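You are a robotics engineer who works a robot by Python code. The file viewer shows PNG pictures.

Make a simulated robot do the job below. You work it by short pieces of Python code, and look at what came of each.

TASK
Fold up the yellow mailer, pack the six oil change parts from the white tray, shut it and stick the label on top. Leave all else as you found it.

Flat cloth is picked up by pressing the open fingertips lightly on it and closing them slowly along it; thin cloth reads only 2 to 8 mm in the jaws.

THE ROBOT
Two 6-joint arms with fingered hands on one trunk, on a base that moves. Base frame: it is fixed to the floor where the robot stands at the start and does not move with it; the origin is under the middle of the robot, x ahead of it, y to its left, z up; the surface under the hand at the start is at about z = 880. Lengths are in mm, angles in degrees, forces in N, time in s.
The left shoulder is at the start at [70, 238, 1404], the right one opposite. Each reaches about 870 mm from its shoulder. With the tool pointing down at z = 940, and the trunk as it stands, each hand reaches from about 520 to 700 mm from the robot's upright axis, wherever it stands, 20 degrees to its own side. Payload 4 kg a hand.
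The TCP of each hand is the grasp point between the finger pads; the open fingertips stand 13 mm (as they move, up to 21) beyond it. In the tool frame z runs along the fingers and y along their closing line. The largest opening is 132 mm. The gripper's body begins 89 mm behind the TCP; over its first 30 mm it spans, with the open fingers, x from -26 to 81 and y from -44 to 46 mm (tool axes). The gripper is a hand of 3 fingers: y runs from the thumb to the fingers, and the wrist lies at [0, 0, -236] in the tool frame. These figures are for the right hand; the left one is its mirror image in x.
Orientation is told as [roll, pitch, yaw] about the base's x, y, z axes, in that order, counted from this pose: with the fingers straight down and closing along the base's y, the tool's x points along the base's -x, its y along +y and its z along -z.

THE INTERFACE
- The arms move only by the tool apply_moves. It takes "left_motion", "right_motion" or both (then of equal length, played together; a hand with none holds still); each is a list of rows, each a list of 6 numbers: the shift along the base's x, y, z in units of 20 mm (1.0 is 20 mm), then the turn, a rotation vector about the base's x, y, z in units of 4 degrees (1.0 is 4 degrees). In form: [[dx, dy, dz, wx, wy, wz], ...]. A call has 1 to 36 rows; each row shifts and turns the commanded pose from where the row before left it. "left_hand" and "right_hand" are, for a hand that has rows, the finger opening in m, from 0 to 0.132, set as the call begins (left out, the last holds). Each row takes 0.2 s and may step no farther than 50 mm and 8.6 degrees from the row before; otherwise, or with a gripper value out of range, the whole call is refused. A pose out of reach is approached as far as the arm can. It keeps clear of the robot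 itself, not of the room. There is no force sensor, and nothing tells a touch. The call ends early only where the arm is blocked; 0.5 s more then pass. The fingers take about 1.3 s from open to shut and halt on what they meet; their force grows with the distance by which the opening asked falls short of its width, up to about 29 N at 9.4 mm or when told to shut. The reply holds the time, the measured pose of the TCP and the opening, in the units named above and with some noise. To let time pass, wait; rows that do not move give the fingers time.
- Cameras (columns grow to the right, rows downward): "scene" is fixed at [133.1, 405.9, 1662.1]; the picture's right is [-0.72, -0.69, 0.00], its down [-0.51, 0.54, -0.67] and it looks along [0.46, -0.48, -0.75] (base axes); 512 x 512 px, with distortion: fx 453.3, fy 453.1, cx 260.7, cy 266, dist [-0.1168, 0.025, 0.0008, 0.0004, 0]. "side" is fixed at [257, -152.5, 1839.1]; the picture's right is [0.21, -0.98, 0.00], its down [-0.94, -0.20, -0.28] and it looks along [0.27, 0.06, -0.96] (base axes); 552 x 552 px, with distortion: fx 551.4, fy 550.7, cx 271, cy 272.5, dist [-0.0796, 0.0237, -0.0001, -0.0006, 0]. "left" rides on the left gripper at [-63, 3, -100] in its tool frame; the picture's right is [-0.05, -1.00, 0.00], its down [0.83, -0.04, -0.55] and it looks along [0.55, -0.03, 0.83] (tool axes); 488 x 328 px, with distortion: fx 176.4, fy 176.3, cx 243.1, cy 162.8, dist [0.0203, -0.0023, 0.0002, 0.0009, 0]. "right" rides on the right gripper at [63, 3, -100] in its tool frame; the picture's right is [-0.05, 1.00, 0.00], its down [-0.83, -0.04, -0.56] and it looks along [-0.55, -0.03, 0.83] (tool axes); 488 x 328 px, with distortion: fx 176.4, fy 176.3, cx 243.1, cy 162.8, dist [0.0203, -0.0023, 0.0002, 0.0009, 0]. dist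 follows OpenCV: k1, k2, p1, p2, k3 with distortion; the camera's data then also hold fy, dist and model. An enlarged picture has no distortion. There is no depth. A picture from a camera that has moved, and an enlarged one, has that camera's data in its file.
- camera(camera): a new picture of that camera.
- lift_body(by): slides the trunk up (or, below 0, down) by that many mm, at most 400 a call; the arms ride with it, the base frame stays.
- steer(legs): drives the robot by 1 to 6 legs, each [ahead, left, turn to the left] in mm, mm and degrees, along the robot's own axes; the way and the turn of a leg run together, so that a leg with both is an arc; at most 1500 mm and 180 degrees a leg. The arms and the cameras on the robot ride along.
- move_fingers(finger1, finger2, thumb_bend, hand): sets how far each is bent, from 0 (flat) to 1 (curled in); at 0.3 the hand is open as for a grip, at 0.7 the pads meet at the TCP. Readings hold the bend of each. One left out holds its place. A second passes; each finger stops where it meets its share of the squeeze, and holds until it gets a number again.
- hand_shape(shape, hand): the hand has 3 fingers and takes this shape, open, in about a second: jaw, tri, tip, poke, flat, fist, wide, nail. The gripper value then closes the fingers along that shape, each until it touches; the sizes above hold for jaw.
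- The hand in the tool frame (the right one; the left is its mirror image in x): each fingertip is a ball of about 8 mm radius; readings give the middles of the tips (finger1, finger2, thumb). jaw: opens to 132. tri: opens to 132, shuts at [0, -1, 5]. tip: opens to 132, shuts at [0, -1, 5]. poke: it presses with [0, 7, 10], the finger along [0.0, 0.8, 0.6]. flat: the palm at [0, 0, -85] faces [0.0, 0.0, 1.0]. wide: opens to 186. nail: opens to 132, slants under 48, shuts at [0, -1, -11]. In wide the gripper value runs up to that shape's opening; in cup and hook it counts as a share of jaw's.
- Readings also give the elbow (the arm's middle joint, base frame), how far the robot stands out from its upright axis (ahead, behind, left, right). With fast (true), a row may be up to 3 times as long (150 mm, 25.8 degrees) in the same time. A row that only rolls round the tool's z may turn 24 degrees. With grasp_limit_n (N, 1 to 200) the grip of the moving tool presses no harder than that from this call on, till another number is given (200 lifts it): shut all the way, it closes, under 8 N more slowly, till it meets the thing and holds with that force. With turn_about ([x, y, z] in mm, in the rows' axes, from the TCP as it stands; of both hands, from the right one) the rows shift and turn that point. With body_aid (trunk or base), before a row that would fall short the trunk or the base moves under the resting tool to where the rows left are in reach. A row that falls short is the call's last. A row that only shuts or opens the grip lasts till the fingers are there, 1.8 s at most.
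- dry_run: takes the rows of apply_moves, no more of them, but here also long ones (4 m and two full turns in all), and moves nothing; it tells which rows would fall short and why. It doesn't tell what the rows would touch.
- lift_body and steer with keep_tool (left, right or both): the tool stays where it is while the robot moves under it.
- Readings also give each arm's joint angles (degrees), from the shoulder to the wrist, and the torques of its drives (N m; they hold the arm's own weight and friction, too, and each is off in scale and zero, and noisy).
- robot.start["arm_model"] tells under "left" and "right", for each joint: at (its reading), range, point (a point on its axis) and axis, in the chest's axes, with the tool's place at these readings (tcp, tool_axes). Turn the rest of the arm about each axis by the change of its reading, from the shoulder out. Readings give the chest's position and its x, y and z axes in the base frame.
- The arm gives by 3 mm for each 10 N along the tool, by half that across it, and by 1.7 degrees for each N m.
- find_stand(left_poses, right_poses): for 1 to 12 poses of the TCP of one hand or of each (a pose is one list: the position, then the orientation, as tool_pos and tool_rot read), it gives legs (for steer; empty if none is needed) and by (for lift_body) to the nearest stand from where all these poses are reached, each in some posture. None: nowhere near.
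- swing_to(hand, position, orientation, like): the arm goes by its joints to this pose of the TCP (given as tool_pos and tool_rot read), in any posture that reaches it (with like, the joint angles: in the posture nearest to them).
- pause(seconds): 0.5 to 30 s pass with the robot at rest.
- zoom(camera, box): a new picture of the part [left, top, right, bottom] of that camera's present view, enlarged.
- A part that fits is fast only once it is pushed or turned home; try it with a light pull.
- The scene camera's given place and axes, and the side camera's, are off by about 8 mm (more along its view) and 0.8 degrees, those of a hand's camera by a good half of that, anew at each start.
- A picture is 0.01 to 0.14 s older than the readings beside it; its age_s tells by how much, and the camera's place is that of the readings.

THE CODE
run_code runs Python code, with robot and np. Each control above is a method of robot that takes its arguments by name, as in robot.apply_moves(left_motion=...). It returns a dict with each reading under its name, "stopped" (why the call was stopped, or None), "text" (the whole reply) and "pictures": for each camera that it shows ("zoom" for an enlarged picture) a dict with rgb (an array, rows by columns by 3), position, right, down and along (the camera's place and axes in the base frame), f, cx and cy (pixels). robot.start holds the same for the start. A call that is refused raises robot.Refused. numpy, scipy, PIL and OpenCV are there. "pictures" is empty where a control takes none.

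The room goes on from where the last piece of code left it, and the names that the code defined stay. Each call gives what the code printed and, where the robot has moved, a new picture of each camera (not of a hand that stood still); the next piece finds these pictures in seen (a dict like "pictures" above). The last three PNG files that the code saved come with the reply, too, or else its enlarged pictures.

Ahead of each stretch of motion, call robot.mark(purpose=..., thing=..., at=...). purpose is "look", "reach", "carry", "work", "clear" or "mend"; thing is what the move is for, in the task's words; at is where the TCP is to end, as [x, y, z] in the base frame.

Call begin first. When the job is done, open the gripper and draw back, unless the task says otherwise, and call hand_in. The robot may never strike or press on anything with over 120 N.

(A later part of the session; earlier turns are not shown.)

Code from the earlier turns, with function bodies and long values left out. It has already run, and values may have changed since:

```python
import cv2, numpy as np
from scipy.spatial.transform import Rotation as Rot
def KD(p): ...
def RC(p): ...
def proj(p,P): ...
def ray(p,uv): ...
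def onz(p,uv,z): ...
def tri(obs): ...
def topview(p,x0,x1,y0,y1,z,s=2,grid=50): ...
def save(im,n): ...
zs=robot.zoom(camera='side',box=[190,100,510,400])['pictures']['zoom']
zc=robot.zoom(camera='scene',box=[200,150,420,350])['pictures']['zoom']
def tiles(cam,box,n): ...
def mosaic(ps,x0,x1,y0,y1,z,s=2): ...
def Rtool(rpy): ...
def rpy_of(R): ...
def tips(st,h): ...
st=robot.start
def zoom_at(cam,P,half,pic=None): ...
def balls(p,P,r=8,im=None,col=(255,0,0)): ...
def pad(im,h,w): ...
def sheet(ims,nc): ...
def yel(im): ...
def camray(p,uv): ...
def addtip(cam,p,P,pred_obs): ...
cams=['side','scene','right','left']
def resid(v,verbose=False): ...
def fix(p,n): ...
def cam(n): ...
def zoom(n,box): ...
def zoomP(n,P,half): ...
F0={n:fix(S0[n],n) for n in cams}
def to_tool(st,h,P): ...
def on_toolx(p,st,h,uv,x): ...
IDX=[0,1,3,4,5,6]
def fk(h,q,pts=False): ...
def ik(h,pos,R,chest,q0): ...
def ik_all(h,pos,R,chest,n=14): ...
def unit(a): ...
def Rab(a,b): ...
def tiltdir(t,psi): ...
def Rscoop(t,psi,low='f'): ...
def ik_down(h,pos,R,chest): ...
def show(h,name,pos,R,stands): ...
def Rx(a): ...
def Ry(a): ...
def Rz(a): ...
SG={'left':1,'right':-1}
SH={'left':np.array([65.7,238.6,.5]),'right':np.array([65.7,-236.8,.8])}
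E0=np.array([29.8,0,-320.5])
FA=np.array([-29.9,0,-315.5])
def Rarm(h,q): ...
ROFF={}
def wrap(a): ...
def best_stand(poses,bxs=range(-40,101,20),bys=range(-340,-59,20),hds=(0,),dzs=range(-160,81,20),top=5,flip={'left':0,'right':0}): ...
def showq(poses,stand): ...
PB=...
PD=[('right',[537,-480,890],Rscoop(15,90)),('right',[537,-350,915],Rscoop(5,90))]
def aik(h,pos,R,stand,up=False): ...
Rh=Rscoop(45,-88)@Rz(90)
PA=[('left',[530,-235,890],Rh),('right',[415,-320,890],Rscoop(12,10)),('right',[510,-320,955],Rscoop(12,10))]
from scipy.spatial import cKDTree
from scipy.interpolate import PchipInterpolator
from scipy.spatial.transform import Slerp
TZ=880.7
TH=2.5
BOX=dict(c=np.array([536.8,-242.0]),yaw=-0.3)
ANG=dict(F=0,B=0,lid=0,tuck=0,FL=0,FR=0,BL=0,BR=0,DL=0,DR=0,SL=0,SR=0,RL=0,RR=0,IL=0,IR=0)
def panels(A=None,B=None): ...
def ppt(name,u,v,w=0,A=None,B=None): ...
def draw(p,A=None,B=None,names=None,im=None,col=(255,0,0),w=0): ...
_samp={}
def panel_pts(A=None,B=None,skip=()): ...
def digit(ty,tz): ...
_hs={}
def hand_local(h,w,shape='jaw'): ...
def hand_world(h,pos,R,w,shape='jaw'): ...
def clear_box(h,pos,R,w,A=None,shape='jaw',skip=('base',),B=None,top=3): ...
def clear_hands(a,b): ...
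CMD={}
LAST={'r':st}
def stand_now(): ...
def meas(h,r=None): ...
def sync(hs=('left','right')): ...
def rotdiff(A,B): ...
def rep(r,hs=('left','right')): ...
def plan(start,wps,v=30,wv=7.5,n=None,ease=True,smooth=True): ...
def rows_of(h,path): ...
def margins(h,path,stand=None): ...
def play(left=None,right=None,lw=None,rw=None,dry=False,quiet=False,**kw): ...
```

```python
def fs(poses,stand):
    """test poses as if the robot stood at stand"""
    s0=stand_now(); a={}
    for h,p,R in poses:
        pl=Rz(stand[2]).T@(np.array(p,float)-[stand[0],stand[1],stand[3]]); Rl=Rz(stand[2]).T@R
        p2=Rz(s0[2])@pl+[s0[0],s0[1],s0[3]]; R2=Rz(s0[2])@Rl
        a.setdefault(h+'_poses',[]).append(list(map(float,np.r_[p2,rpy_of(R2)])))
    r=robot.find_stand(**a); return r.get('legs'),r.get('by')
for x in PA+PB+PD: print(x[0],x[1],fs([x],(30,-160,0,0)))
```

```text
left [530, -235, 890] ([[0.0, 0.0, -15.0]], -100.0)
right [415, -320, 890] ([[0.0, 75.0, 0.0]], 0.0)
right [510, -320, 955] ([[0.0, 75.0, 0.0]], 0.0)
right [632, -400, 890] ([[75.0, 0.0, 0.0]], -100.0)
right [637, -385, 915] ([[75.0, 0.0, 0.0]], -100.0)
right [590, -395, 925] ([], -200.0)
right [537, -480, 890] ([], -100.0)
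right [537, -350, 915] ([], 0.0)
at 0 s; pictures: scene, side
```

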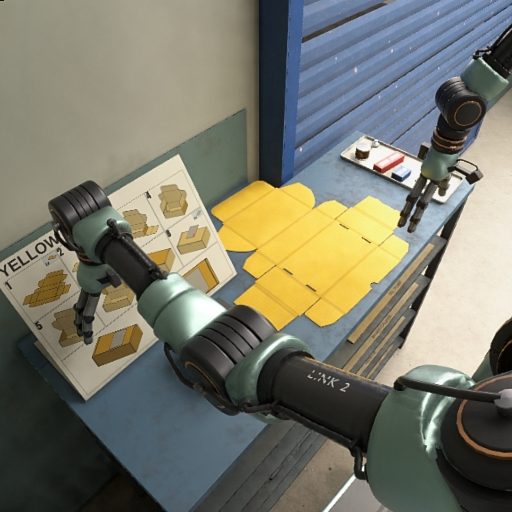

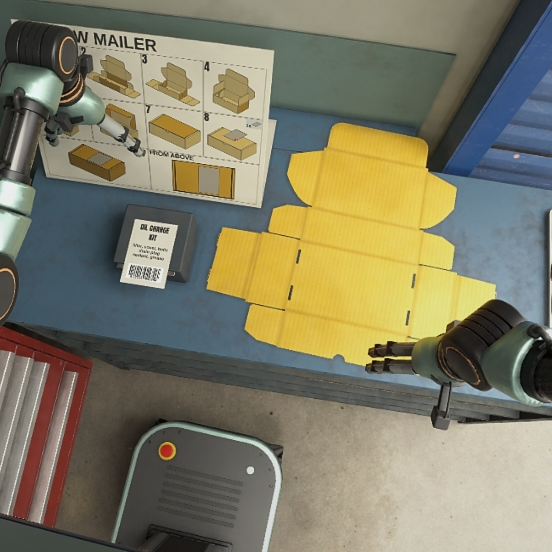

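```python
sync()
MIR=np.diag([1.,-1,1])
def dry_as_left(h,p,R,stand):
    s0=stand_now()
    pl=Rz(stand[2]).T@(np.array(p,float)-[stand[0],stand[1],stand[3]]); Rl=Rz(stand[2]).T@R
    if h=='right': pl=MIR@pl; Rl=MIR@Rl@np.diag([1,-1,1])
    p2=Rz(s0[2])@pl+[s0[0],s0[1],s0[3]]; R2=Rz(s0[2])@Rl
    path=plan(CMD['left'],[(p2,R2)],v=45,wv=8,ease=False,smooth=False)
    print(h,p,np.round(aik('left',p2,R2,s0)[0][0][IDX]))
    r=robot.dry_run(left_motion=rows_of('left',path)); print('   ',r['text'][:500])
for x in PA+PB+PD: dry_as_left(*x,(30,-160,0,0))
```

```text
left [530, -235, 890] [ 17. -18.  65.  28. -79.   2.]
    left hand would fall short: row 8, 9, 10, 11, 12, 13 (row 8: the arm would meet the robot's body; short by 26.0 mm and 7.0 degrees; the last pose is in reach with the trunk moved by -800.0 mm; with body_aid the robot looks for a place from which the rows are in reach)
left fingertips at the last pose, as now bent (base frame): [[572.0, -86.0, 897.0], [572.0, -69.0, 880.0], [423.0, -81.0, 889.0]]
right [415, -320, 890] [-15. -19. 114. -15. -87. -17.]
    left hand would fall short: row 8, 9, 10, 11, 12, 13 (row 8: the arm would meet the robot's body; short by 14.0 mm and 5.0 degrees; no clear posture reaches the last pose from here; it does with the base -71.0 mm ahead and -71.0 to the left; it does with the tool turned by [-12.0, -9.0, -2.0] degrees about the base axes; with body_aid the robot looks for a place from which the rows are in reach)
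left fingertips at the last pose, as now bent (base frame): [[453.0, 135.0, 902.0], [458.0, 158.0, 90
right [510, -320, 955] [  5. -16. 107. -14. -99. -14.]
    left hand would fall short: row 9, 10, 11, 12, 13 (row 9: the arm would meet the robot's body; short by 8.0 mm and 4.0 degrees; no clear posture reaches the last pose from here; it does with the base -100.0 mm ahead and 0.0 to the left; it does with the tool turned by [-12.0, -9.0, -2.0] degrees about the base axes; with body_aid the robot looks for a place from which the rows are in reach)
left fingertips at the last pose, as now bent (base frame): [[548.0, 133.0, 967.0], [553.0, 157.0, 967.0],
right [632, -400, 890] [ 37.   7.  49.  20. -86. -90.]
    every row is in reach
left fingertips at the last pose, as now bent (base frame): [[594.0, 164.0, 905.0], [618.0, 166.0, 905.0], [594.0, 309.0, 867.0]]
right [637, -385, 915] [ 33.  15.  46.  59. -80. -94.]
    every row is in reach
left fingertips at the last pose, as now bent (base frame): [[609.0, 166.0, 966.0], [633.0, 172.0, 966.0], [594.0, 271.0, 862.0]]
right [590, -395, 925] [ 27.  20.  50.  73. -86. 163.]
    every row is in reach
left fingertips at the last pose, as now bent (base frame): [[486.0, 228.0, 908.0], [486.0, 214.0, 928.0], [633.0, 239.0, 931.0]]
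right [537, -480, 890] [ 18.  19.  75.  33. -95. -94.]
    left hand would fall short: row 12, 13, 14, 15, 16, 17, 18, 19, 20, 21, 22, 23 (row 12: joint 6 at its end (1 is at the shoulder); short by 9.0 mm and 8.0 degrees; another posture of the arm reaches the last pose; with body_aid the robot looks for a place from which the rows are in reach)
left fingertips at the last pose, as now bent (base frame): [[493.0, 245.0, 906.0], [517.0, 245.0, 906.0], [506.0, 390.0, 869.0]]
right [537, -350, 915] [  17.   -4.   86.    1. -103.  -89.]
    left hand would fall short: row 11, 12, 13, 14, 15, 16, 17, 18, 19, 20, 21, 22, 23 (row 11: joint 6 at its end (1 is at the shoulder); short by 4.0 mm and 5.0 degrees; another posture of the arm reaches the last pose; with body_aid the robot looks for a place from which the rows are in reach)
left fingertips at the last pose, as now bent (base frame): [[493.0, 115.0, 918.0], [517.0, 115.0, 918.0], [506.0, 264.0, 907.0]]
at 0 s; pictures: scene, side
```

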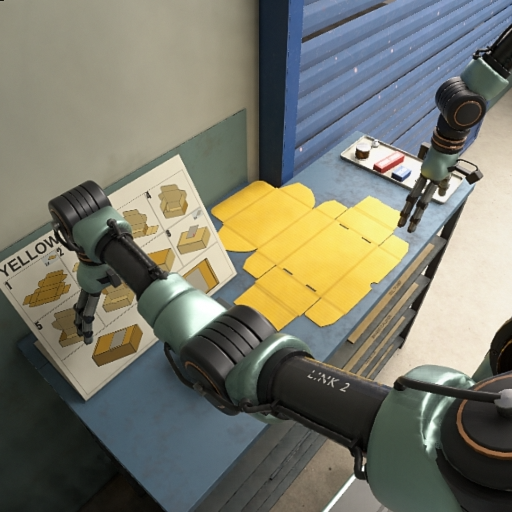

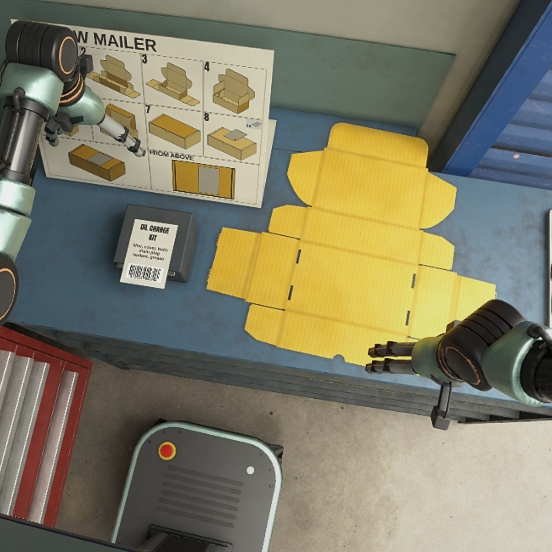

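```python
import re
def afk(h,q,stand):
    bx,by,hd,dz=stand; Rb=Rz(hd); s=SG[h]
    W=SH[h]+[4.5,0,0]+Ry(-q[0])@Rx(s*q[1])@(E0+Ry(-q[3])@FA)
    R=Rb@Rarm(h,q)@Rz(s*q[4])@Ry(-q[5])@Rz(s*q[6])@ROFF[h]
    return Rb@W+[bx,by,1404.5+dz]+236.3*R[:,2],R
qs=np.array(st['left_joint angles'])
for q1,q4 in ((-15,110),(0,95),(15,65),(15,95),(30,45),(30,75),(45,45),(60,35)):
    qa=np.array([q1,0,0,q4,0,-85,90.]); Q=[qs+(qa-qs)*f for f in np.linspace(0,1,13)[1:]]
    Q+=[qa+np.array([0,-k,0,0,0,0,0]) for k in range(1,24)]
    r=robot.dry_run(left_motion=rows_of('left',[afk('left',q,stand_now()) for q in Q]))
    m=re.search(r'\(row (\d+): ([^;]*);[^;]*;',r['text'])
    print(q1,q4,(12-int(m.group(1)),m.group(0)) if m else 'ok')
```

```text
-15 110 (-11, "(row 23: the arm would meet the robot's body; short by 7.0 mm and 1.0 degrees;")
0 95 (-11, "(row 23: the arm would meet the robot's body; short by 9.0 mm and 1.0 degrees;")
15 65 (-10, "(row 22: the arm would meet the robot's body; short by 8.0 mm and 1.0 degrees;")
15 95 (-10, "(row 22: the arm would meet the robot's body; short by 6.0 mm and 1.0 degrees;")
30 45 (-13, "(row 25: the arm would meet the robot's body; short by 5.0 mm and 0.0 degrees;")
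30 75 (-14, "(row 26: the arm would meet the robot's body; short by 12.0 mm and 1.0 degrees;")
45 45 (-18, "(row 30: the arm would meet the robot's body; short by 12.0 mm and 1.0 degrees;")
60 35 (-21, "(row 33: the arm would meet the robot's body; short by 10.0 mm and 1.0 degrees;")
at 0 s; pictures: scene, side
```

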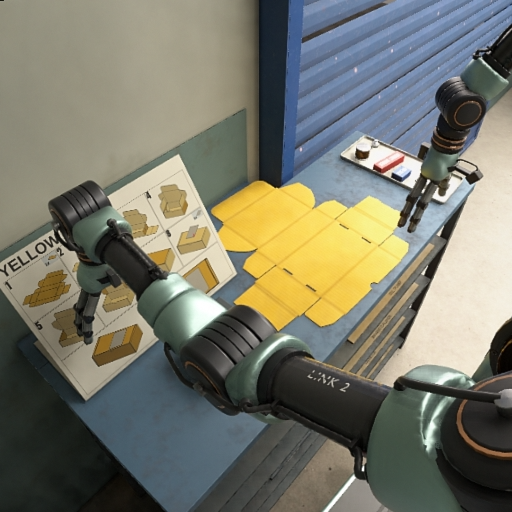

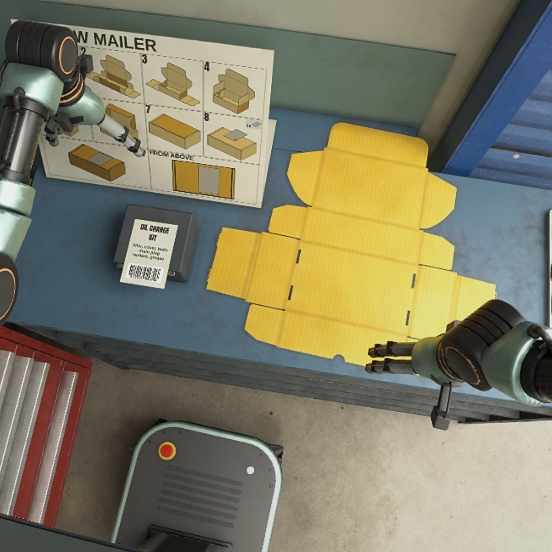

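```python
_aik=aik
def aik(h,pos,R,stand,up=False):
    out=[]
    for q,m in _aik(h,pos,R,stand,up):
        lim=np.interp(q[0],[-15,0,15,30,45,60,80],[-9.5,-9.5,-8.7,-12,-16.5,-19.7,-22])
        out.append((q,float(min(m,2.5*(q[1]-lim)))))
    return out
Rh=Rscoop(48,-90)@Rz(90)
PA=[('left',[535,-225,890],Rh),('right',[415,-328,890],Rscoop(12,10)),('right',[510,-328,955],Rscoop(12,10))]
kw=dict(bxs=range(-120,61,20),bys=range(-260,-39,15),dzs=range(-120,81,40),top=4)
for hd in (0,-10,-20,10): print(hd,best_stand(PA,hds=(hd,),**kw))
print(best_stand(PA[:1]+PB+PD,hds=(0,),**kw))
```

```text
0 [(1.6, -40, -140, 0, 0), (1.5, -60, -140, 0, -40), (1.4, -60, -125, 0, -40), (1.1, -80, -110, 0, -80)]
-10 [(8.5, -100, -50, -10, -120), (6.2, -80, -50, -10, -80), (4.6, -120, -65, -10, -120), (4.0, -20, -65, -10, 40)]
-20 [(-9.8, -120, -50, -20, 0), (-10.1, -60, -50, -20, 80), (-10.2, -120, -110, -20, 40), (-10.3, -100, -170, -20, 80)]
10 [(-6.2, -80, -155, 10, -120), (-6.4, 20, -200, 10, 40), (-6.5, 0, -215, 10, 40), (-6.6, 40, -200, 10, 80)]
[(4.2, -20, -200, 0, -40), (3.7, -40, -215, 0, -80), (3.5, -40, -200, 0, -80), (3.3, 0, -200, 0, 0)]
at 0 s; pictures: none, as the robot has not moved
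```

```python
def mirror(x,cy=-242):
    h,p,R=x; return ('left' if h=='right' else 'right',[p[0],2*cy-p[1],p[2]],MIR@R@np.diag([-1,1,1]))
Rh=Rscoop(40,-90)@Rz(90)
PA=[('left',[547,-215,895],Rh),('left',[508,-215,895],Rh),('right',[386,-321,892],Rscoop(45,52)),('right',[470,-321,960],Rscoop(45,52))]
PB=[('right',[595,-395,912],Rscoop(45,85)),('right',[600,-385,915],Rscoop(45,80)),('right',[553,-395,925],Rab(tiltdir(55,85),[1,0,0]))]
PC=[('right',[500,-400,910],Rab(tiltdir(50,90),[1,0,0])),('right',[500,-355,910],Rab(tiltdir(50,90),[1,0,0]))]
PD=[('right',[500,-480,912],Rscoop(45,90)),('right',[500,-350,915],Rscoop(12,90)),('right',[500,-330,1000],Rscoop(25,90))]
ALL=PA+PB+PC+PD+[mirror(x) for x in PC+PD+PA[1:2]]
b=best_stand(ALL,bxs=range(-80,61,10),bys=range(-260,-199,10),dzs=range(-80,81,20),top=8); print(b)
showq(ALL,(-10,-235,0,0))
for F in (90,110,120): print(F,clear_box('left',[510,-215,895],Rh,0,dict(F=F),B=dict(c=np.array([500,-242]),yaw=0)))
for F in (90,100,110): print(F,clear_box('left',[510,-215,895],Rh,0,dict(B=F),B=dict(c=np.array([500,-242]),yaw=0)))
# board and dispenser heights
print(tri([(F0['side'],(273,51)),(F0['scene'],(178.5,154.5))]),onz(F0['side'],[(263,208),(46,177)],TZ))
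zl=zoom('side',[100,190,210,300]); print(onz(zl,[(435,465)],TZ))
```

```text
[(0.4, -60, -240, 0, -60), (-0.3, -60, -250, 0, -60), (-0.6, -50, -240, 0, -40), (-1.1, -70, -240, 0, -80), (-1.2, -50, -240, 0, -60), (-1.2, -70, -250, 0, -80), (-1.3, -70, -230, 0, -80), (-1.8, -60, -250, 0, -40)]
left [ 547 -215  895] [ 28  -7  55  34 -83  -1] 10.9
left [ 508 -215  895] [ 20  -8  68  32 -87   1] 3.6
right [ 386 -321  892] [-22  -5 110  35 -64 116] 12.3
right [ 470 -321  960] [ -7  -5 110  31 -76 126] 12.4
right [ 595 -395  912] [ 39   9  38  52 -83  80] 9.1
right [ 600 -385  915] [ 35   8  46  52 -80  87] 14.7
right [ 553 -395  925] [ 28  12  51  66 -87 -13] 19.9
right [ 500 -400  910] [ 19  13  65  62 -91  -8] 24.2
right [ 500 -355  910] [ 18   8  68  57 -90  -5] 25.2
right [ 500 -480  912] [ 21  21  62  64 -93  80] 22.0
right [ 500 -350  915] [  18  -11   83    2 -101   94] -3.7
right [ 500 -330 1000] [  20   -7   93   20 -111  100] 3.9
left [500 -84 910] [ 19  11  66  61 -90  -7] 24.5
left [ 500 -129  910] [ 18   6  68  56 -89  -4] 25.6
left [500  -4 912] [ 20  19  64  63 -93  81] 22.2
left [ 500 -134  915] [  18  -13   82    0 -100   94] -9.2
left [ 500 -154 1000] [  20  -10   93   17 -111  100] -0.0
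right [ 508 -269  895] [ 19  -6  69  34 -87   1] 8.3
90 {'f2-B': 22.9, 'f2tip-B': 28.0, 'th-F': 29.3, 'f2tip-table': -5.6}
110 {'th-F': 6.5, 'palm-F': 15.1, 'f2-B': 22.9, 'f2tip-table': -5.6}
120 {'th-F': -4.3, 'palm-F': 12.2, 'f2-B': 22.9, 'f2tip-table': -5.6}
90 {'palm-lid': 9.3, 'palm-DL': 9.3, 'f1-B': 9.3, 'f2tip-table': -5.6}
100 {'wrist-DL': -12.4, 'palm-lid': -10.3, 'palm-DL': -8.5, 'f2tip-table': -5.6}
110 {'wrist-DL': -37.1, 'palm-lid': -19.3, 'palm-DL': -15.5, 'f2tip-table': -5.6}
(array([ 798.48,  -37.94, 1145.62]), array([0.53, 0.53])) [[653.44 -51.68 880.7 ]
 [629.18 373.42 880.7 ]]
[[481.65  52.13 880.7 ]]
at 0 s; pictures: 082_zoom.png
```

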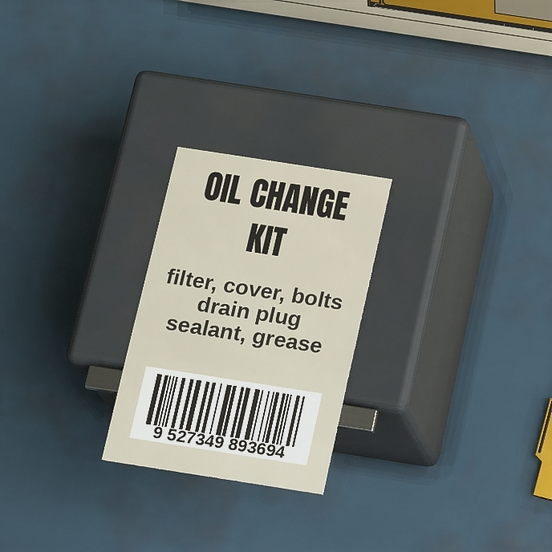

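```python
robot.mark(purpose='reach',thing='yellow mailer',at=[641,11,1017])
r=robot.steer(legs=[[-13,-224,0]]); CMD.clear(); rep(r); sync()
RA=Rscoop(45,52)
pA=np.array([350,-385,990.])
qt=aik('right',pA,RA,stand_now())[0][0]; print(qt)
q0=np.array(r['right_joint angles'])
for f in np.linspace(0,1,9):
    p,R=afk('right',q0+(qt-q0)*f,stand_now()); C,rr,N=hand_world('right',p,R,132); print(p.round(0),R[:,2],(C[:,2]-rr).min().round(0),(C[:,0]+rr).max().round(0))
```

```text
t 2.3 stopped None stand [ -13.9 -225.6    0.1   -0.2]
left [ 644.     7.5 1018.3] w 131.8 q [  51    0   50    0 -101   90] 
right [ 370.6 -574.8 1064.6] w 131.9 q [-40 138 125 101 -31 -43] 
[-29.16  23.84   0.   131.15  48.89 -63.22 139.13]
[ 369. -570. 1067.] [ 0.  0. -1.] 1054.0 419.0
[ 354. -569. 1052.] [ 0.02  0.11 -0.99] 1031.0 406.0
[ 341. -560. 1035.] [ 0.05  0.21 -0.98] 1009.0 416.0
[ 332. -543. 1018.] [ 0.1   0.3  -0.95] 993.0 416.0
[ 327. -520. 1003.] [ 0.16  0.38 -0.91] 986.0 410.0
[ 326. -491.  992.] [ 0.23  0.44 -0.87] 964.0 400.0
[ 330. -458.  985.] [ 0.3   0.5  -0.82] 940.0 381.0
[ 338. -422.  984.] [ 0.37  0.53 -0.76] 925.0 377.0
[ 350. -385.  990.] [ 0.44  0.56 -0.71] 925.0 393.0
at 2 s; pictures: scene, right, left, side
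```

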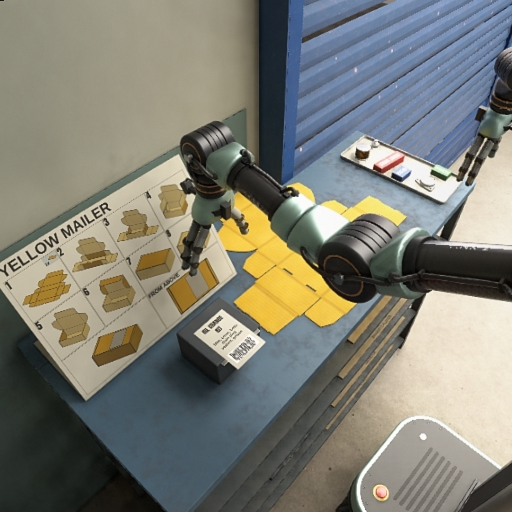

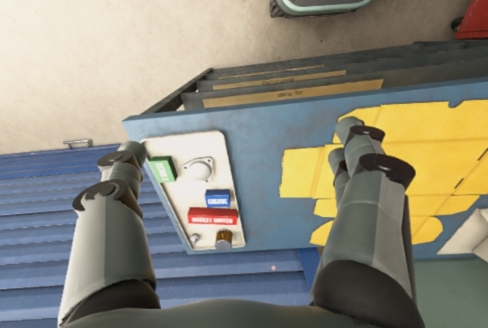

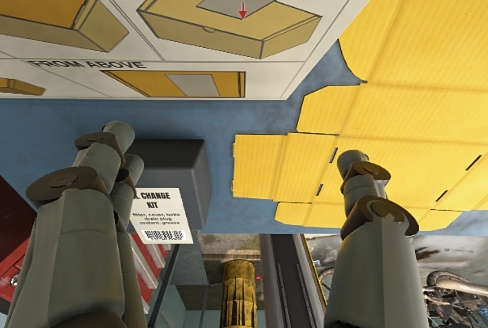

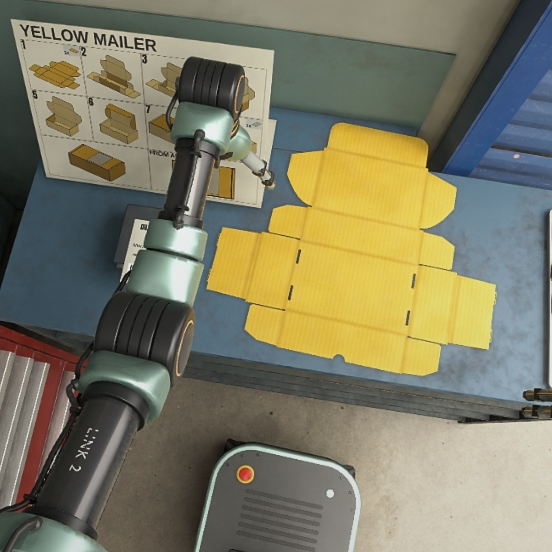

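```python
K1={}
K1['tray_r']=zoom('right',[105,120,305,255]); K1['tray_r1']=zoom('right',[140,140,240,207]); K1['tray_r2']=zoom('right',[160,185,260,252])
K1['tray_s']=zoom('scene',[340,110,468,238]); K1['tray_s1']=zoom('scene',[340,120,425,205]); K1['tray_s2']=zoom('scene',[385,135,470,220])
K1['lab_s']=zoom('scene',[172,292,272,392]); K1['lab_l']=zoom('left',[100,130,280,251])
K1['board']=zoom('side',[30,75,160,205]); K1['board2']=zoom('left',[40,20,300,194]); K1['lab_side']=zl
for n in cams: K1[n]=cam(n)
save(sheet([K1['tray_r1']['rgb'],K1['tray_r2']['rgb'],K1['tray_s1']['rgb'],K1['tray_s2']['rgb']],2),'a.png')
save(sheet([K1['lab_s']['rgb'],K1['lab_l']['rgb'],K1['board']['rgb'],K1['board2']['rgb']],2),'b.png')
save(sheet([draw(zoom('left',[220,40,460,240]),w=TH/2),draw(zoom('right',[270,90,488,250]),w=TH/2)],2),'c.png')
```

```text
at 2 s; pictures: a.png, b.png, c.png
```

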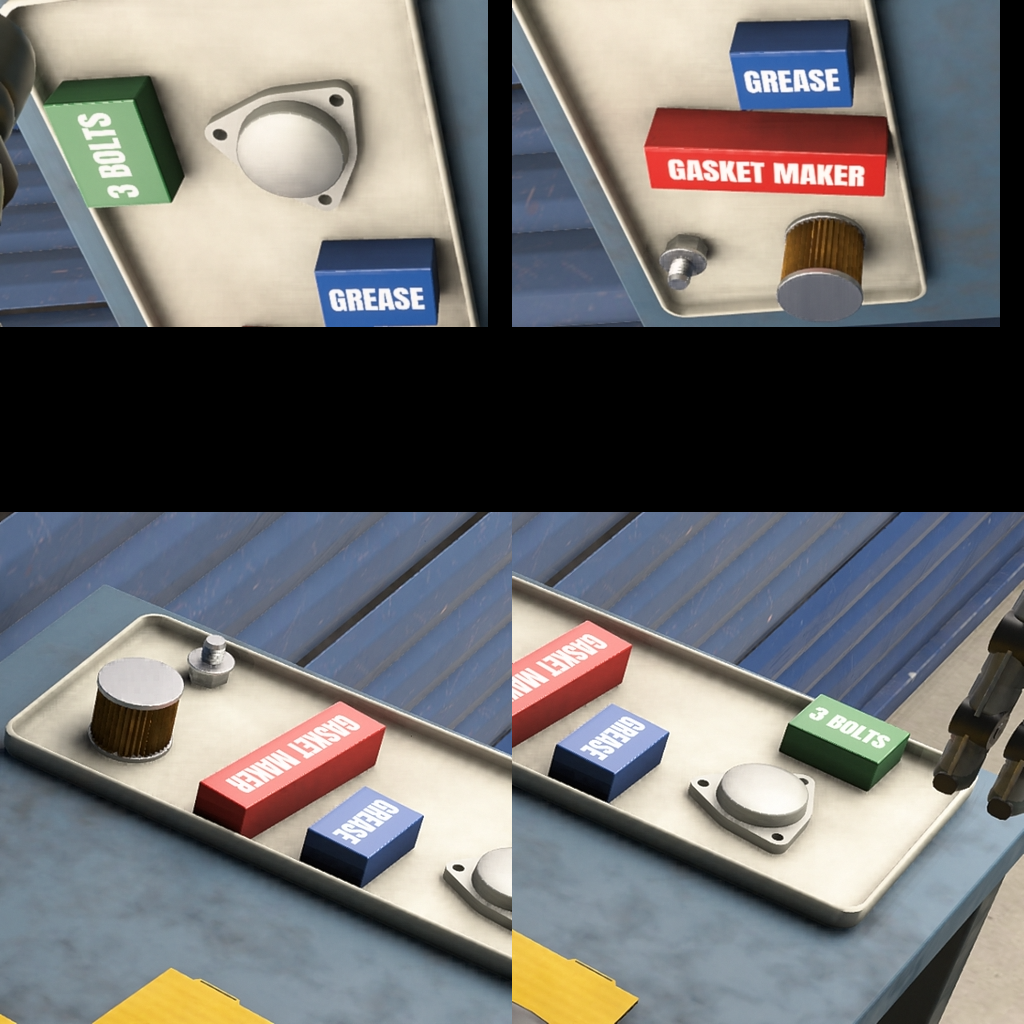

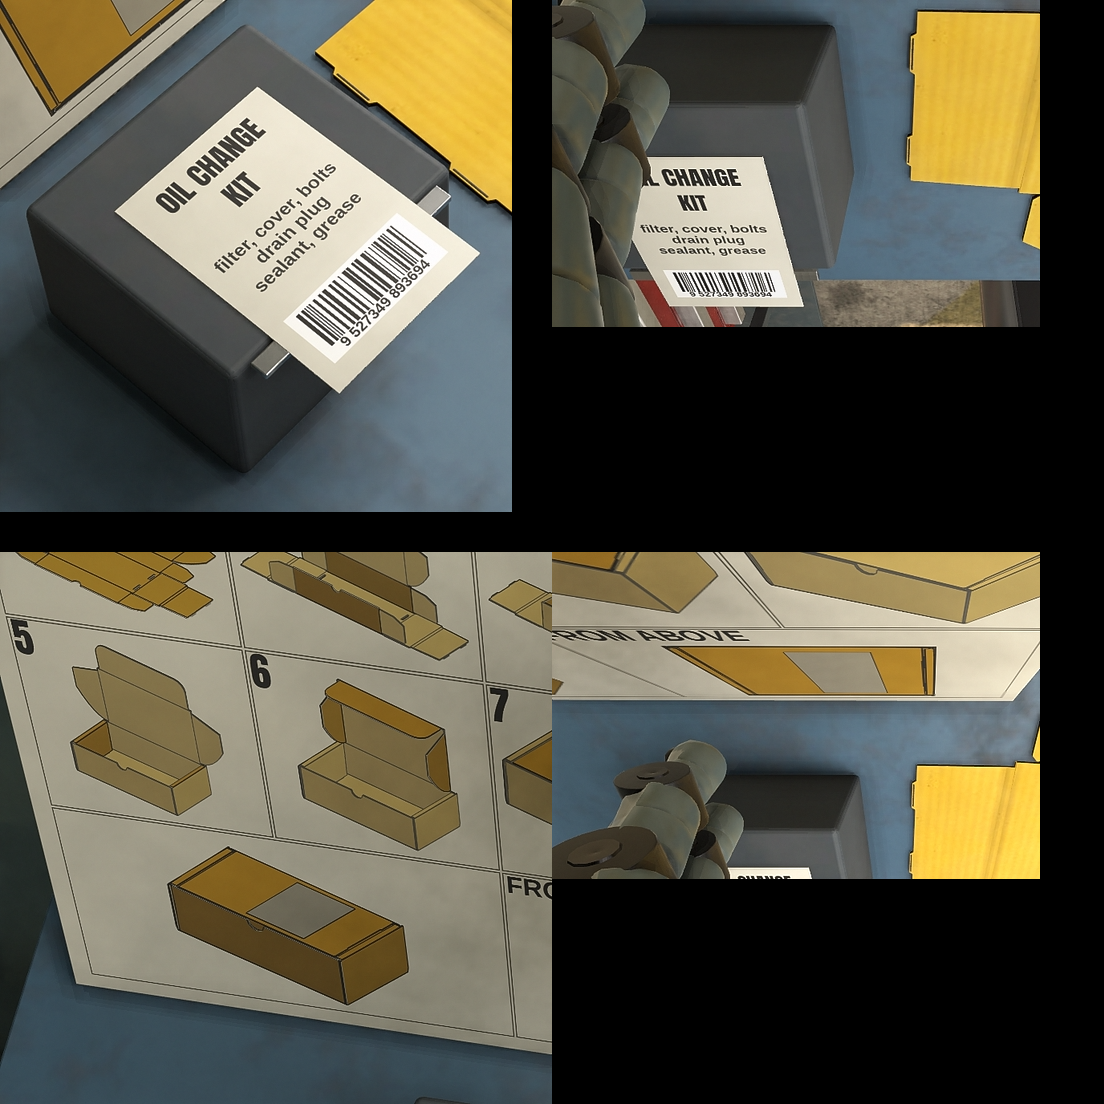

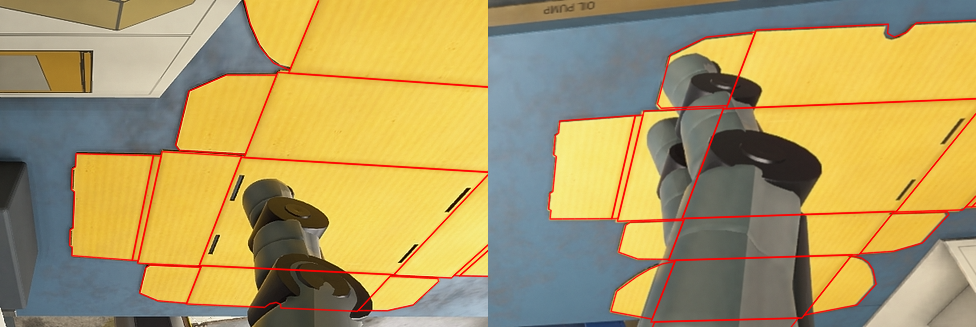

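```python
robot.mark(purpose='reach',thing='yellow mailer, front wall',at=pA.tolist())
r=robot.swing_to(hand='right',position=pA.tolist(),orientation=rpy_of(RA).tolist(),like=qt.tolist())
CMD['right']=(pA,RA); rep(r)
RH=Ry(-3.9)@Rscoop(40,-90)@Rz(90)
C,rr,N=hand_world('left',[566,-218,915],RH,95); print([(n,(C[N==n][-1]).round(1)) for n in ('f1tip','f2tip','thtip')])
pl=plan(CMD['left'],[([600,-130,985],Slerp([0,1],Rot.from_matrix([CMD['left'][1],RH]))(0.65).as_matrix()),([566,-218,915],RH)],v=35)
print(len(pl),margins('left',pl))
for p,R in pl[:8]:
    C,rr,N=hand_world('left',p,R,110); bx=653.4-(C[:,1]+51.7)*0.057+(C[:,2]-TZ)*0.547; d=((bx-C[:,0])*0.877-rr)[C[:,1]+rr>-50]; print(p.round(0),d.min().round(0) if len(d) else None)
r=play(left=pl,dry=True)
```

```text
t 7.4 stopped None stand [ -13.9 -225.4    0.1   -0.9]
left [ 642.6    9.1 1018.1] w 131.8 q [  51    0   49    0 -101   90]  err [-1.4  1.6 -0.2] rot [-0.1  0.   0.1]
right [ 352.3 -384.8  990.3] w 131.9 q [-29  23 131  48 -64 139]  err [2.3 0.2 0.3] rot [-0.14 -0.02  0.2 ]
[('f1tip', array([ 621.9, -233.6,  918.9])), ('f2tip', array([ 622.9, -215.2,  903.5])), ('thtip', array([ 510.6, -224.4,  903.6]))]
16 (8.4, array([3., 1., 6., 2., 3., 8.]))
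[ 642.    1. 1018.] 43.0
[ 639.  -12. 1017.] 40.0
[ 635.  -25. 1016.] 38.0
[ 631.  -38. 1013.] 35.0
[ 626.  -52. 1010.] 34.0
[ 622.  -66. 1006.] 32.0
[ 617.  -81. 1002.] 31.0
[612. -96. 997.] 41.0
every row is in reach
left fingertips at the last pose, as now bent (base frame): [[638.0, -228.0, 924.0], [639.0, -210.0, 908.0], [489.0, -218.0, 907.0]]
at 7 s; pictures: scene, right, side
```

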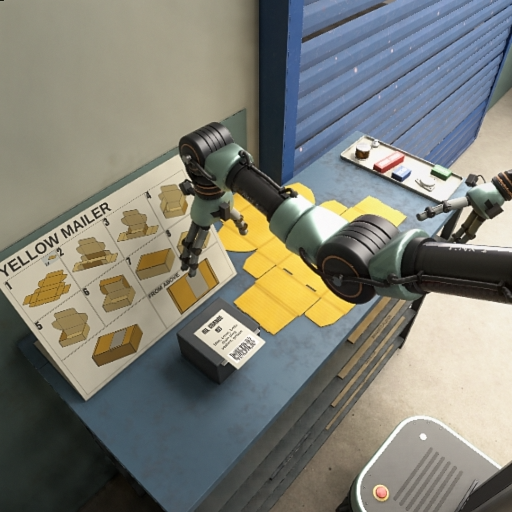

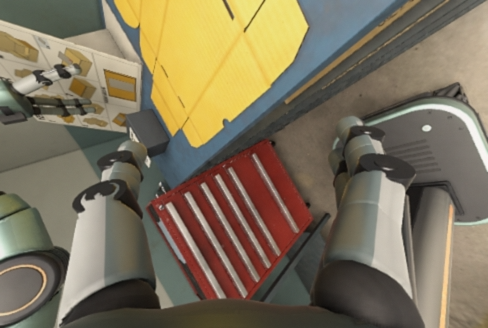

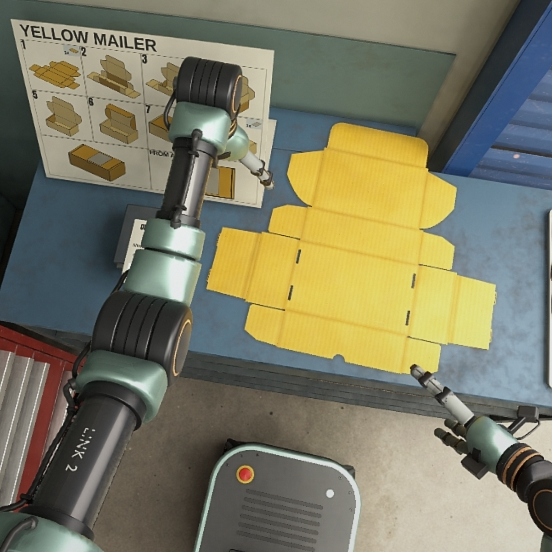

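```python
def tipoff(h,w,k,shape='jaw'):
    S,N=hand_local(h,w,shape); return S[N==k+'tip'][-1,:3]
f1o=tipoff('right',40,'f1'); print(f1o)
pR=np.array([338,-345,868.])-RA@f1o
pr=plan(CMD['right'],[(pR,RA)],n=len(pl)); print(pR,margins('right',pr))
robot.mark(purpose='reach',thing='yellow mailer',at=[566,-218,915])
r=play(left=pl,right=pr,lw=95,rw=40)
print(r['left_fingertips'],r['right_fingertips'],r['left_bend'],r['right_bend'])
print(tips(r,'left'),tips(r,'right'))
for i in range(3):
    c=robot.camera(camera='left'); print(list(c.keys()) if i==0 else '',c.get('left_tool_pos'),c['pictures']['left']['position'])
```

```text
[12.  28.5 10.2]
[ 336.51 -327.42  895.37] (13.1, array([0., 2., 1., 1., 1., 2.]))
t 11.9 stopped None stand [ -13.9 -225.4    0.1   -1.7]
left [ 563.2 -217.1  913.6] w 93.6 q [ 29  -8  58  32 -82  -1]  err [-2.8  0.9 -1.4] rot [0.09 0.06 0.01]
right [ 336.4 -328.8  894.9] w 40.3 q [-30  -1 117  39 -62 116]  err [-0.11 -1.38 -0.47] rot [-0.08  0.06  0.1 ]
[[-11.8, 56.1, 4.8], [12.0, 57.2, 5.0], [0.5, -56.1, 3.2]] [[13.0, 28.3, 4.9], [-12.2, 28.8, 4.8], [0.3, -30.3, 5.1]] [0.41, 0.41, 0.42] [0.58, 0.58, 0.57]
[[ 618.91 -229.23  921.24]
 [ 621.04 -211.1   905.92]
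 [ 507.41 -218.77  907.07]] [[ 336.47 -349.87  871.45]
 [ 316.32 -334.73  871.17]
 [ 352.03 -309.21  912.68]]
['stopped', 'text', 'taken', 'pictures'] None [ 558.3 -200.9 1032.9]
 None [ 558.3 -200.9 1032.9]
 None [ 558.3 -200.9 1032.9]
at 12 s; pictures: scene, right, left, side
```

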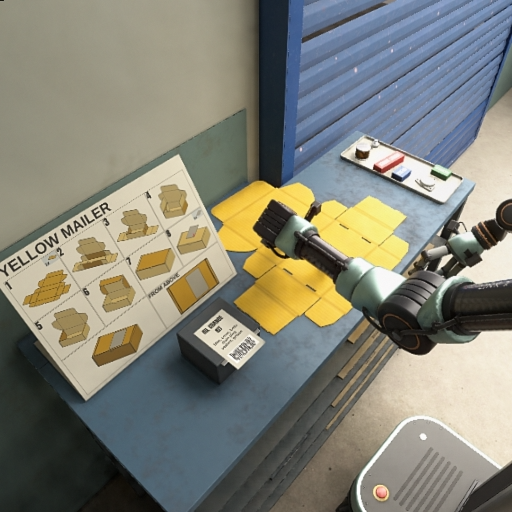

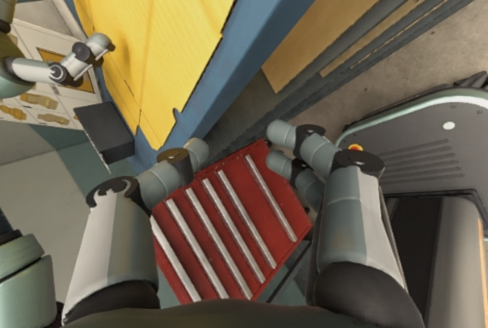

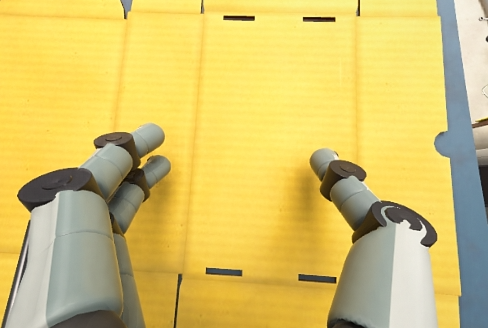

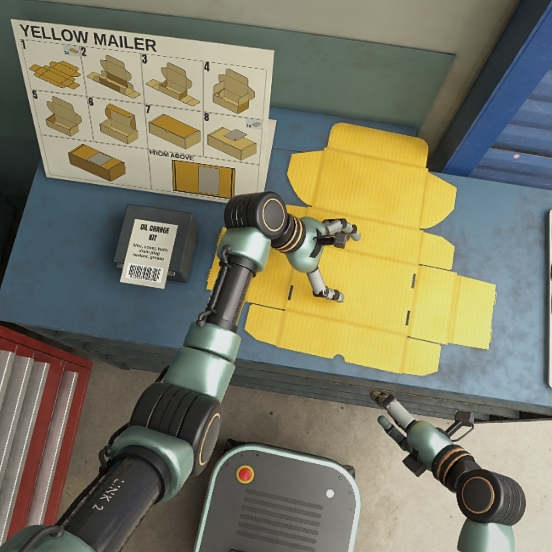

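```python
CMD['left']=(CMD['left'][0]+np.array([-1.8,1.0,-0.6]),CMD['left'][1])
za=zoom('left',[290,125,460,239]); zb=zoom('right',[80,120,230,220]); zc2=zoom('right',[250,105,400,205]); zd=zoom('left',[10,110,180,224])
save(sheet([balls(za,tips(r,'left')),balls(zd,tips(r,'left')),balls(zb,tips(r,'right')),balls(zc2,tips(r,'right'))],2),'a.png')
ze=zoom('side',[350,370,440,460]); zf=zoom('side',[285,215,375,305])
save(sheet([balls(ze,tips(r,'right')),balls(zf,tips(r,'left'))],2),'b.png')
save(draw(cam('left'),w=TH/2),'c.png')
```

```text
at 12 s; pictures: a.png, b.png, c.png
```

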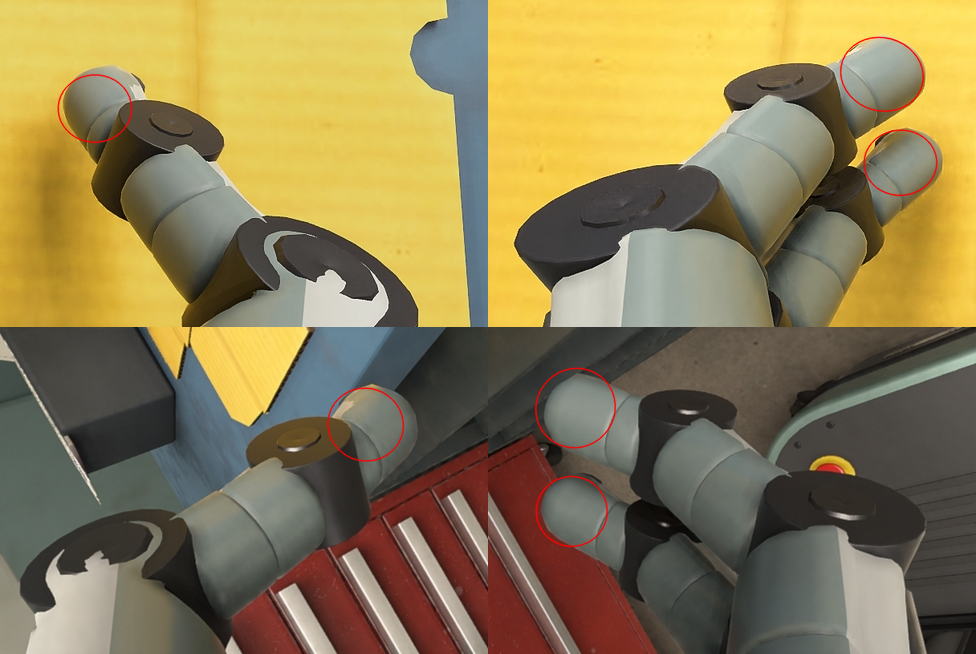

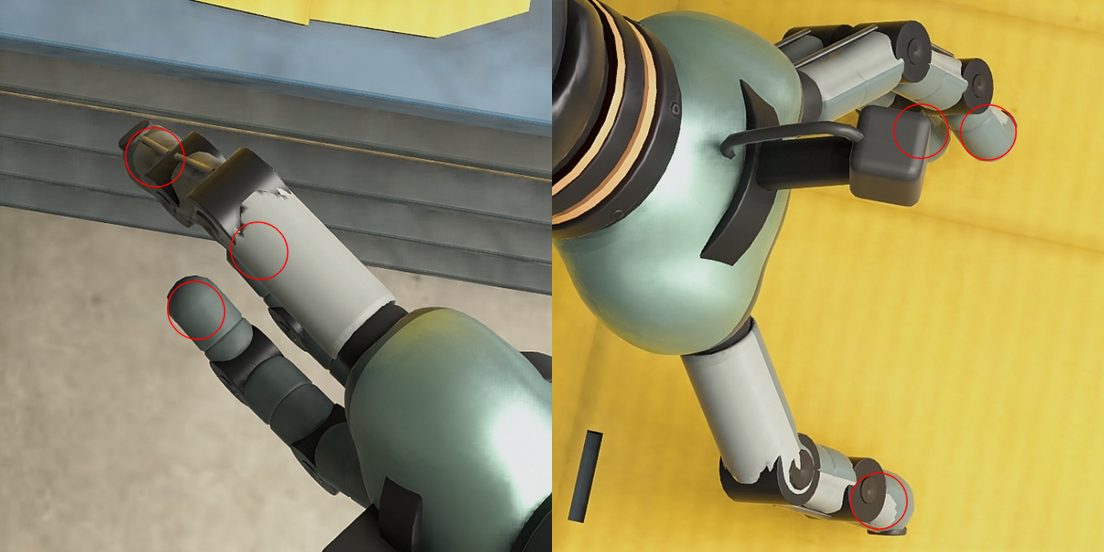

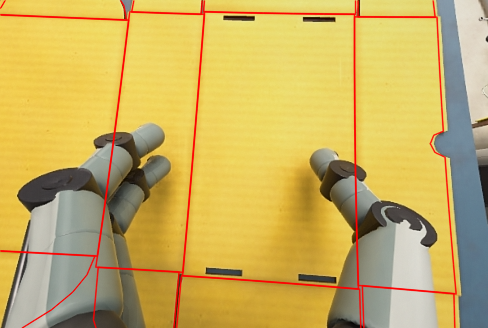

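```python
print('L thumb',on_toolx(za,r,'left',[(171,122),(328,264)],-10)); print('L f1',on_toolx(zd,r,'left',[(292,83),(133,205)],-22))
print('R thumb',on_toolx(zb,r,'right',[(298,110),(107,223)],10)); print('R f1',on_toolx(zc2,r,'right',[(199,80),(352,173)],22))
print(digit(56,5),digit(29,5),sep='\n')
def digit(ty,tz,_d=digit): return _d(ty,tz)
def hand_local(h,w,shape='jaw'):
    key=(h,round(w),shape,2)
    if key in _hs: return _hs[key]
    ty=w/2+8.5; tz={'jaw':4.8,'nail':-11+w*0.12 if w<=48 else -5+(w-48)*0.12,'wide':4.8 if w<132 else 4.8-(w-132)*0.32}[shape]
    J=digit(ty,tz); S=[];N=[]
    for nm,x,s in (('f1',12,1),('f2',-12,1),('th',0,-1)):
        for i,r in enumerate((12,10.3,8.7)):
            for f in np.linspace(0,1,(8,5,4)[i]):
                y,z=J[i]+(J[i+1]-J[i])*f; S.append([x,s*y,z,r]); N.append(nm+('tip' if i==2 and f>0.3 else ''))
    for z in (-105,-120):
        for y in (-26,-13,0,13,26):
            for x in (-8,8): S.append([x,y,z,20]);N.append('palm')
    for z,r in ((-140,35),(-160,35),(-180,38),(-200,38),(-236,50)): S.append([0,0,z,r]);N.append('wrist')
    for y in (-2,8): S.append([68,y,-106,15]);N.append('cam')
    for f in (0.33,0.66): S.append([66-40*f,2,-108-35*f,9]);N.append('cam')
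    S=np.array(S,float)
    if h=='left': S[:,0]*=-1
    _hs[key]=(S,np.array(N)); return _hs[key]
def shift(h,d,base=None): 
    p,R=base or CMD[h]; return (p+np.array(d,float),R)
tl=CMD['left'][0]+np.array([[12,56,4.8],[0,-56,4.5]])@RH.T; print(tl)
dz=(TZ+TH+8.2)-tl[:,2].mean()-3.0; print(dz)
robot.mark(purpose='work',thing='yellow mailer: hold and slide it to the bench edge',at=(CMD['left'][0]+[-39,0,dz]).tolist())
p1=plan(CMD['left'],[shift('left',[0,0,dz])],n=4)
r=play(left=p1); print(r['left_fingertips'],tips(r,'left'))
```

```text
L thumb [[-10.   -60.7  -16.92]
 [-10.   -66.18 -50.57]]
L f1 [[-22.    59.63 -20.73]
 [-22.    58.91 -52.14]]
R thumb [[ 10.   -35.55 -16.21]
 [ 10.   -52.55 -45.56]]
R f1 [[ 22.    42.82 -17.24]
 [ 22.    52.11 -46.51]]
[[  33.   -100.  ]
 [  58.9   -48.89]
 [  64.08  -17.92]
 [  56.      5.  ]]
[[  33.   -100.  ]
 [  47.97  -44.69]
 [  44.82  -13.45]
 [  29.      5.  ]]
[[ 620.85 -210.89  906.84]
 [ 508.56 -219.89  907.15]]
-18.598347628392844
t 12.9 stopped None stand [ -13.9 -225.4    0.1   -0.5]
left [ 563.9 -217.   899.4] w 94.0 q [ 30  -8  53  34 -79  -3]  err [-0.3  0.   3.6] rot [-0.3   0.16 -0.05]
right [ 335.1 -329.1  895. ] w 40.3 q [-30  -1 117  39 -62 116]  err [-1.41 -1.68 -0.37] rot [-0.08  0.06  0.1 ]
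[[-11.8, 56.1, 4.8], [12.1, 54.7, 5.3], [0.0, -57.2, 3.5]] [[ 619.61 -229.14  907.02]
 [ 619.26 -211.23  891.13]
 [ 506.99 -219.23  893.  ]]
at 13 s; pictures: scene, left, side
```

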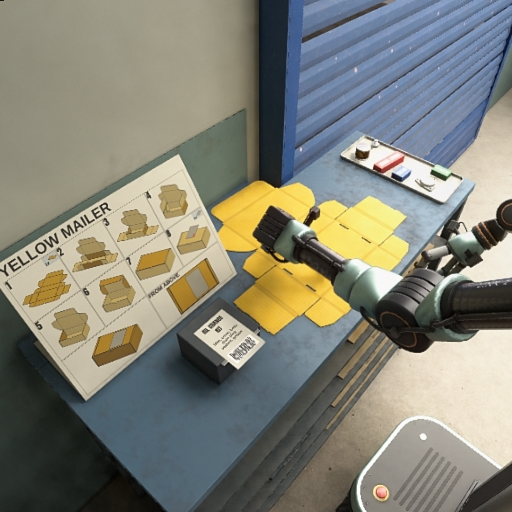

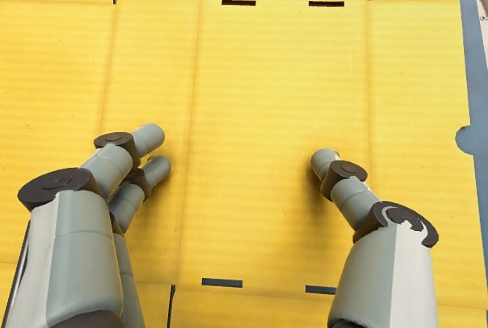

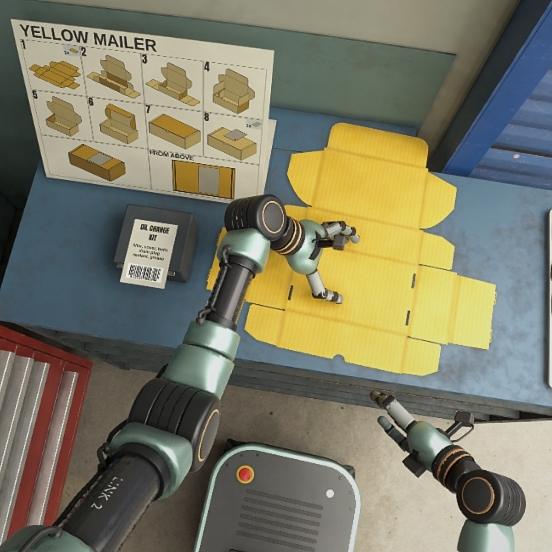

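```python
def tq(h): return np.array(LAST['r'][h+'_joint torques'])[IDX]
p1=plan(CMD['left'],[shift('left',[-40,0,0.8])],n=6)
r=play(left=p1)
def edge_score_img(p):
    y=yel(p['rgb']); y=cv2.GaussianBlur(y,(0,0),0.8); return y
BOX['c']=np.array([498.5,-242.])
zs=zoom('side',[190,110,510,430]); save(draw(zs,w=TH/2),'a.png'); save(draw(cam('left'),w=TH/2),'b.png')
```

```text
t 14.4 stopped None stand [ -13.9 -225.4    0.1   -0.9]
left [ 526.3 -215.3  899.6] w 96.0 q [ 21  -9  67  32 -84   0]  err [2.1 1.7 3. ] rot [-0.2   0.23  0.18]
right [ 336.3 -328.6  895.1] w 40.3 q [-30  -1 117  39 -62 116]  err [-0.21 -1.18 -0.27] rot [-0.08  0.06  0.1 ]
at 14 s; pictures: scene, left, side, a.png, b.png
```

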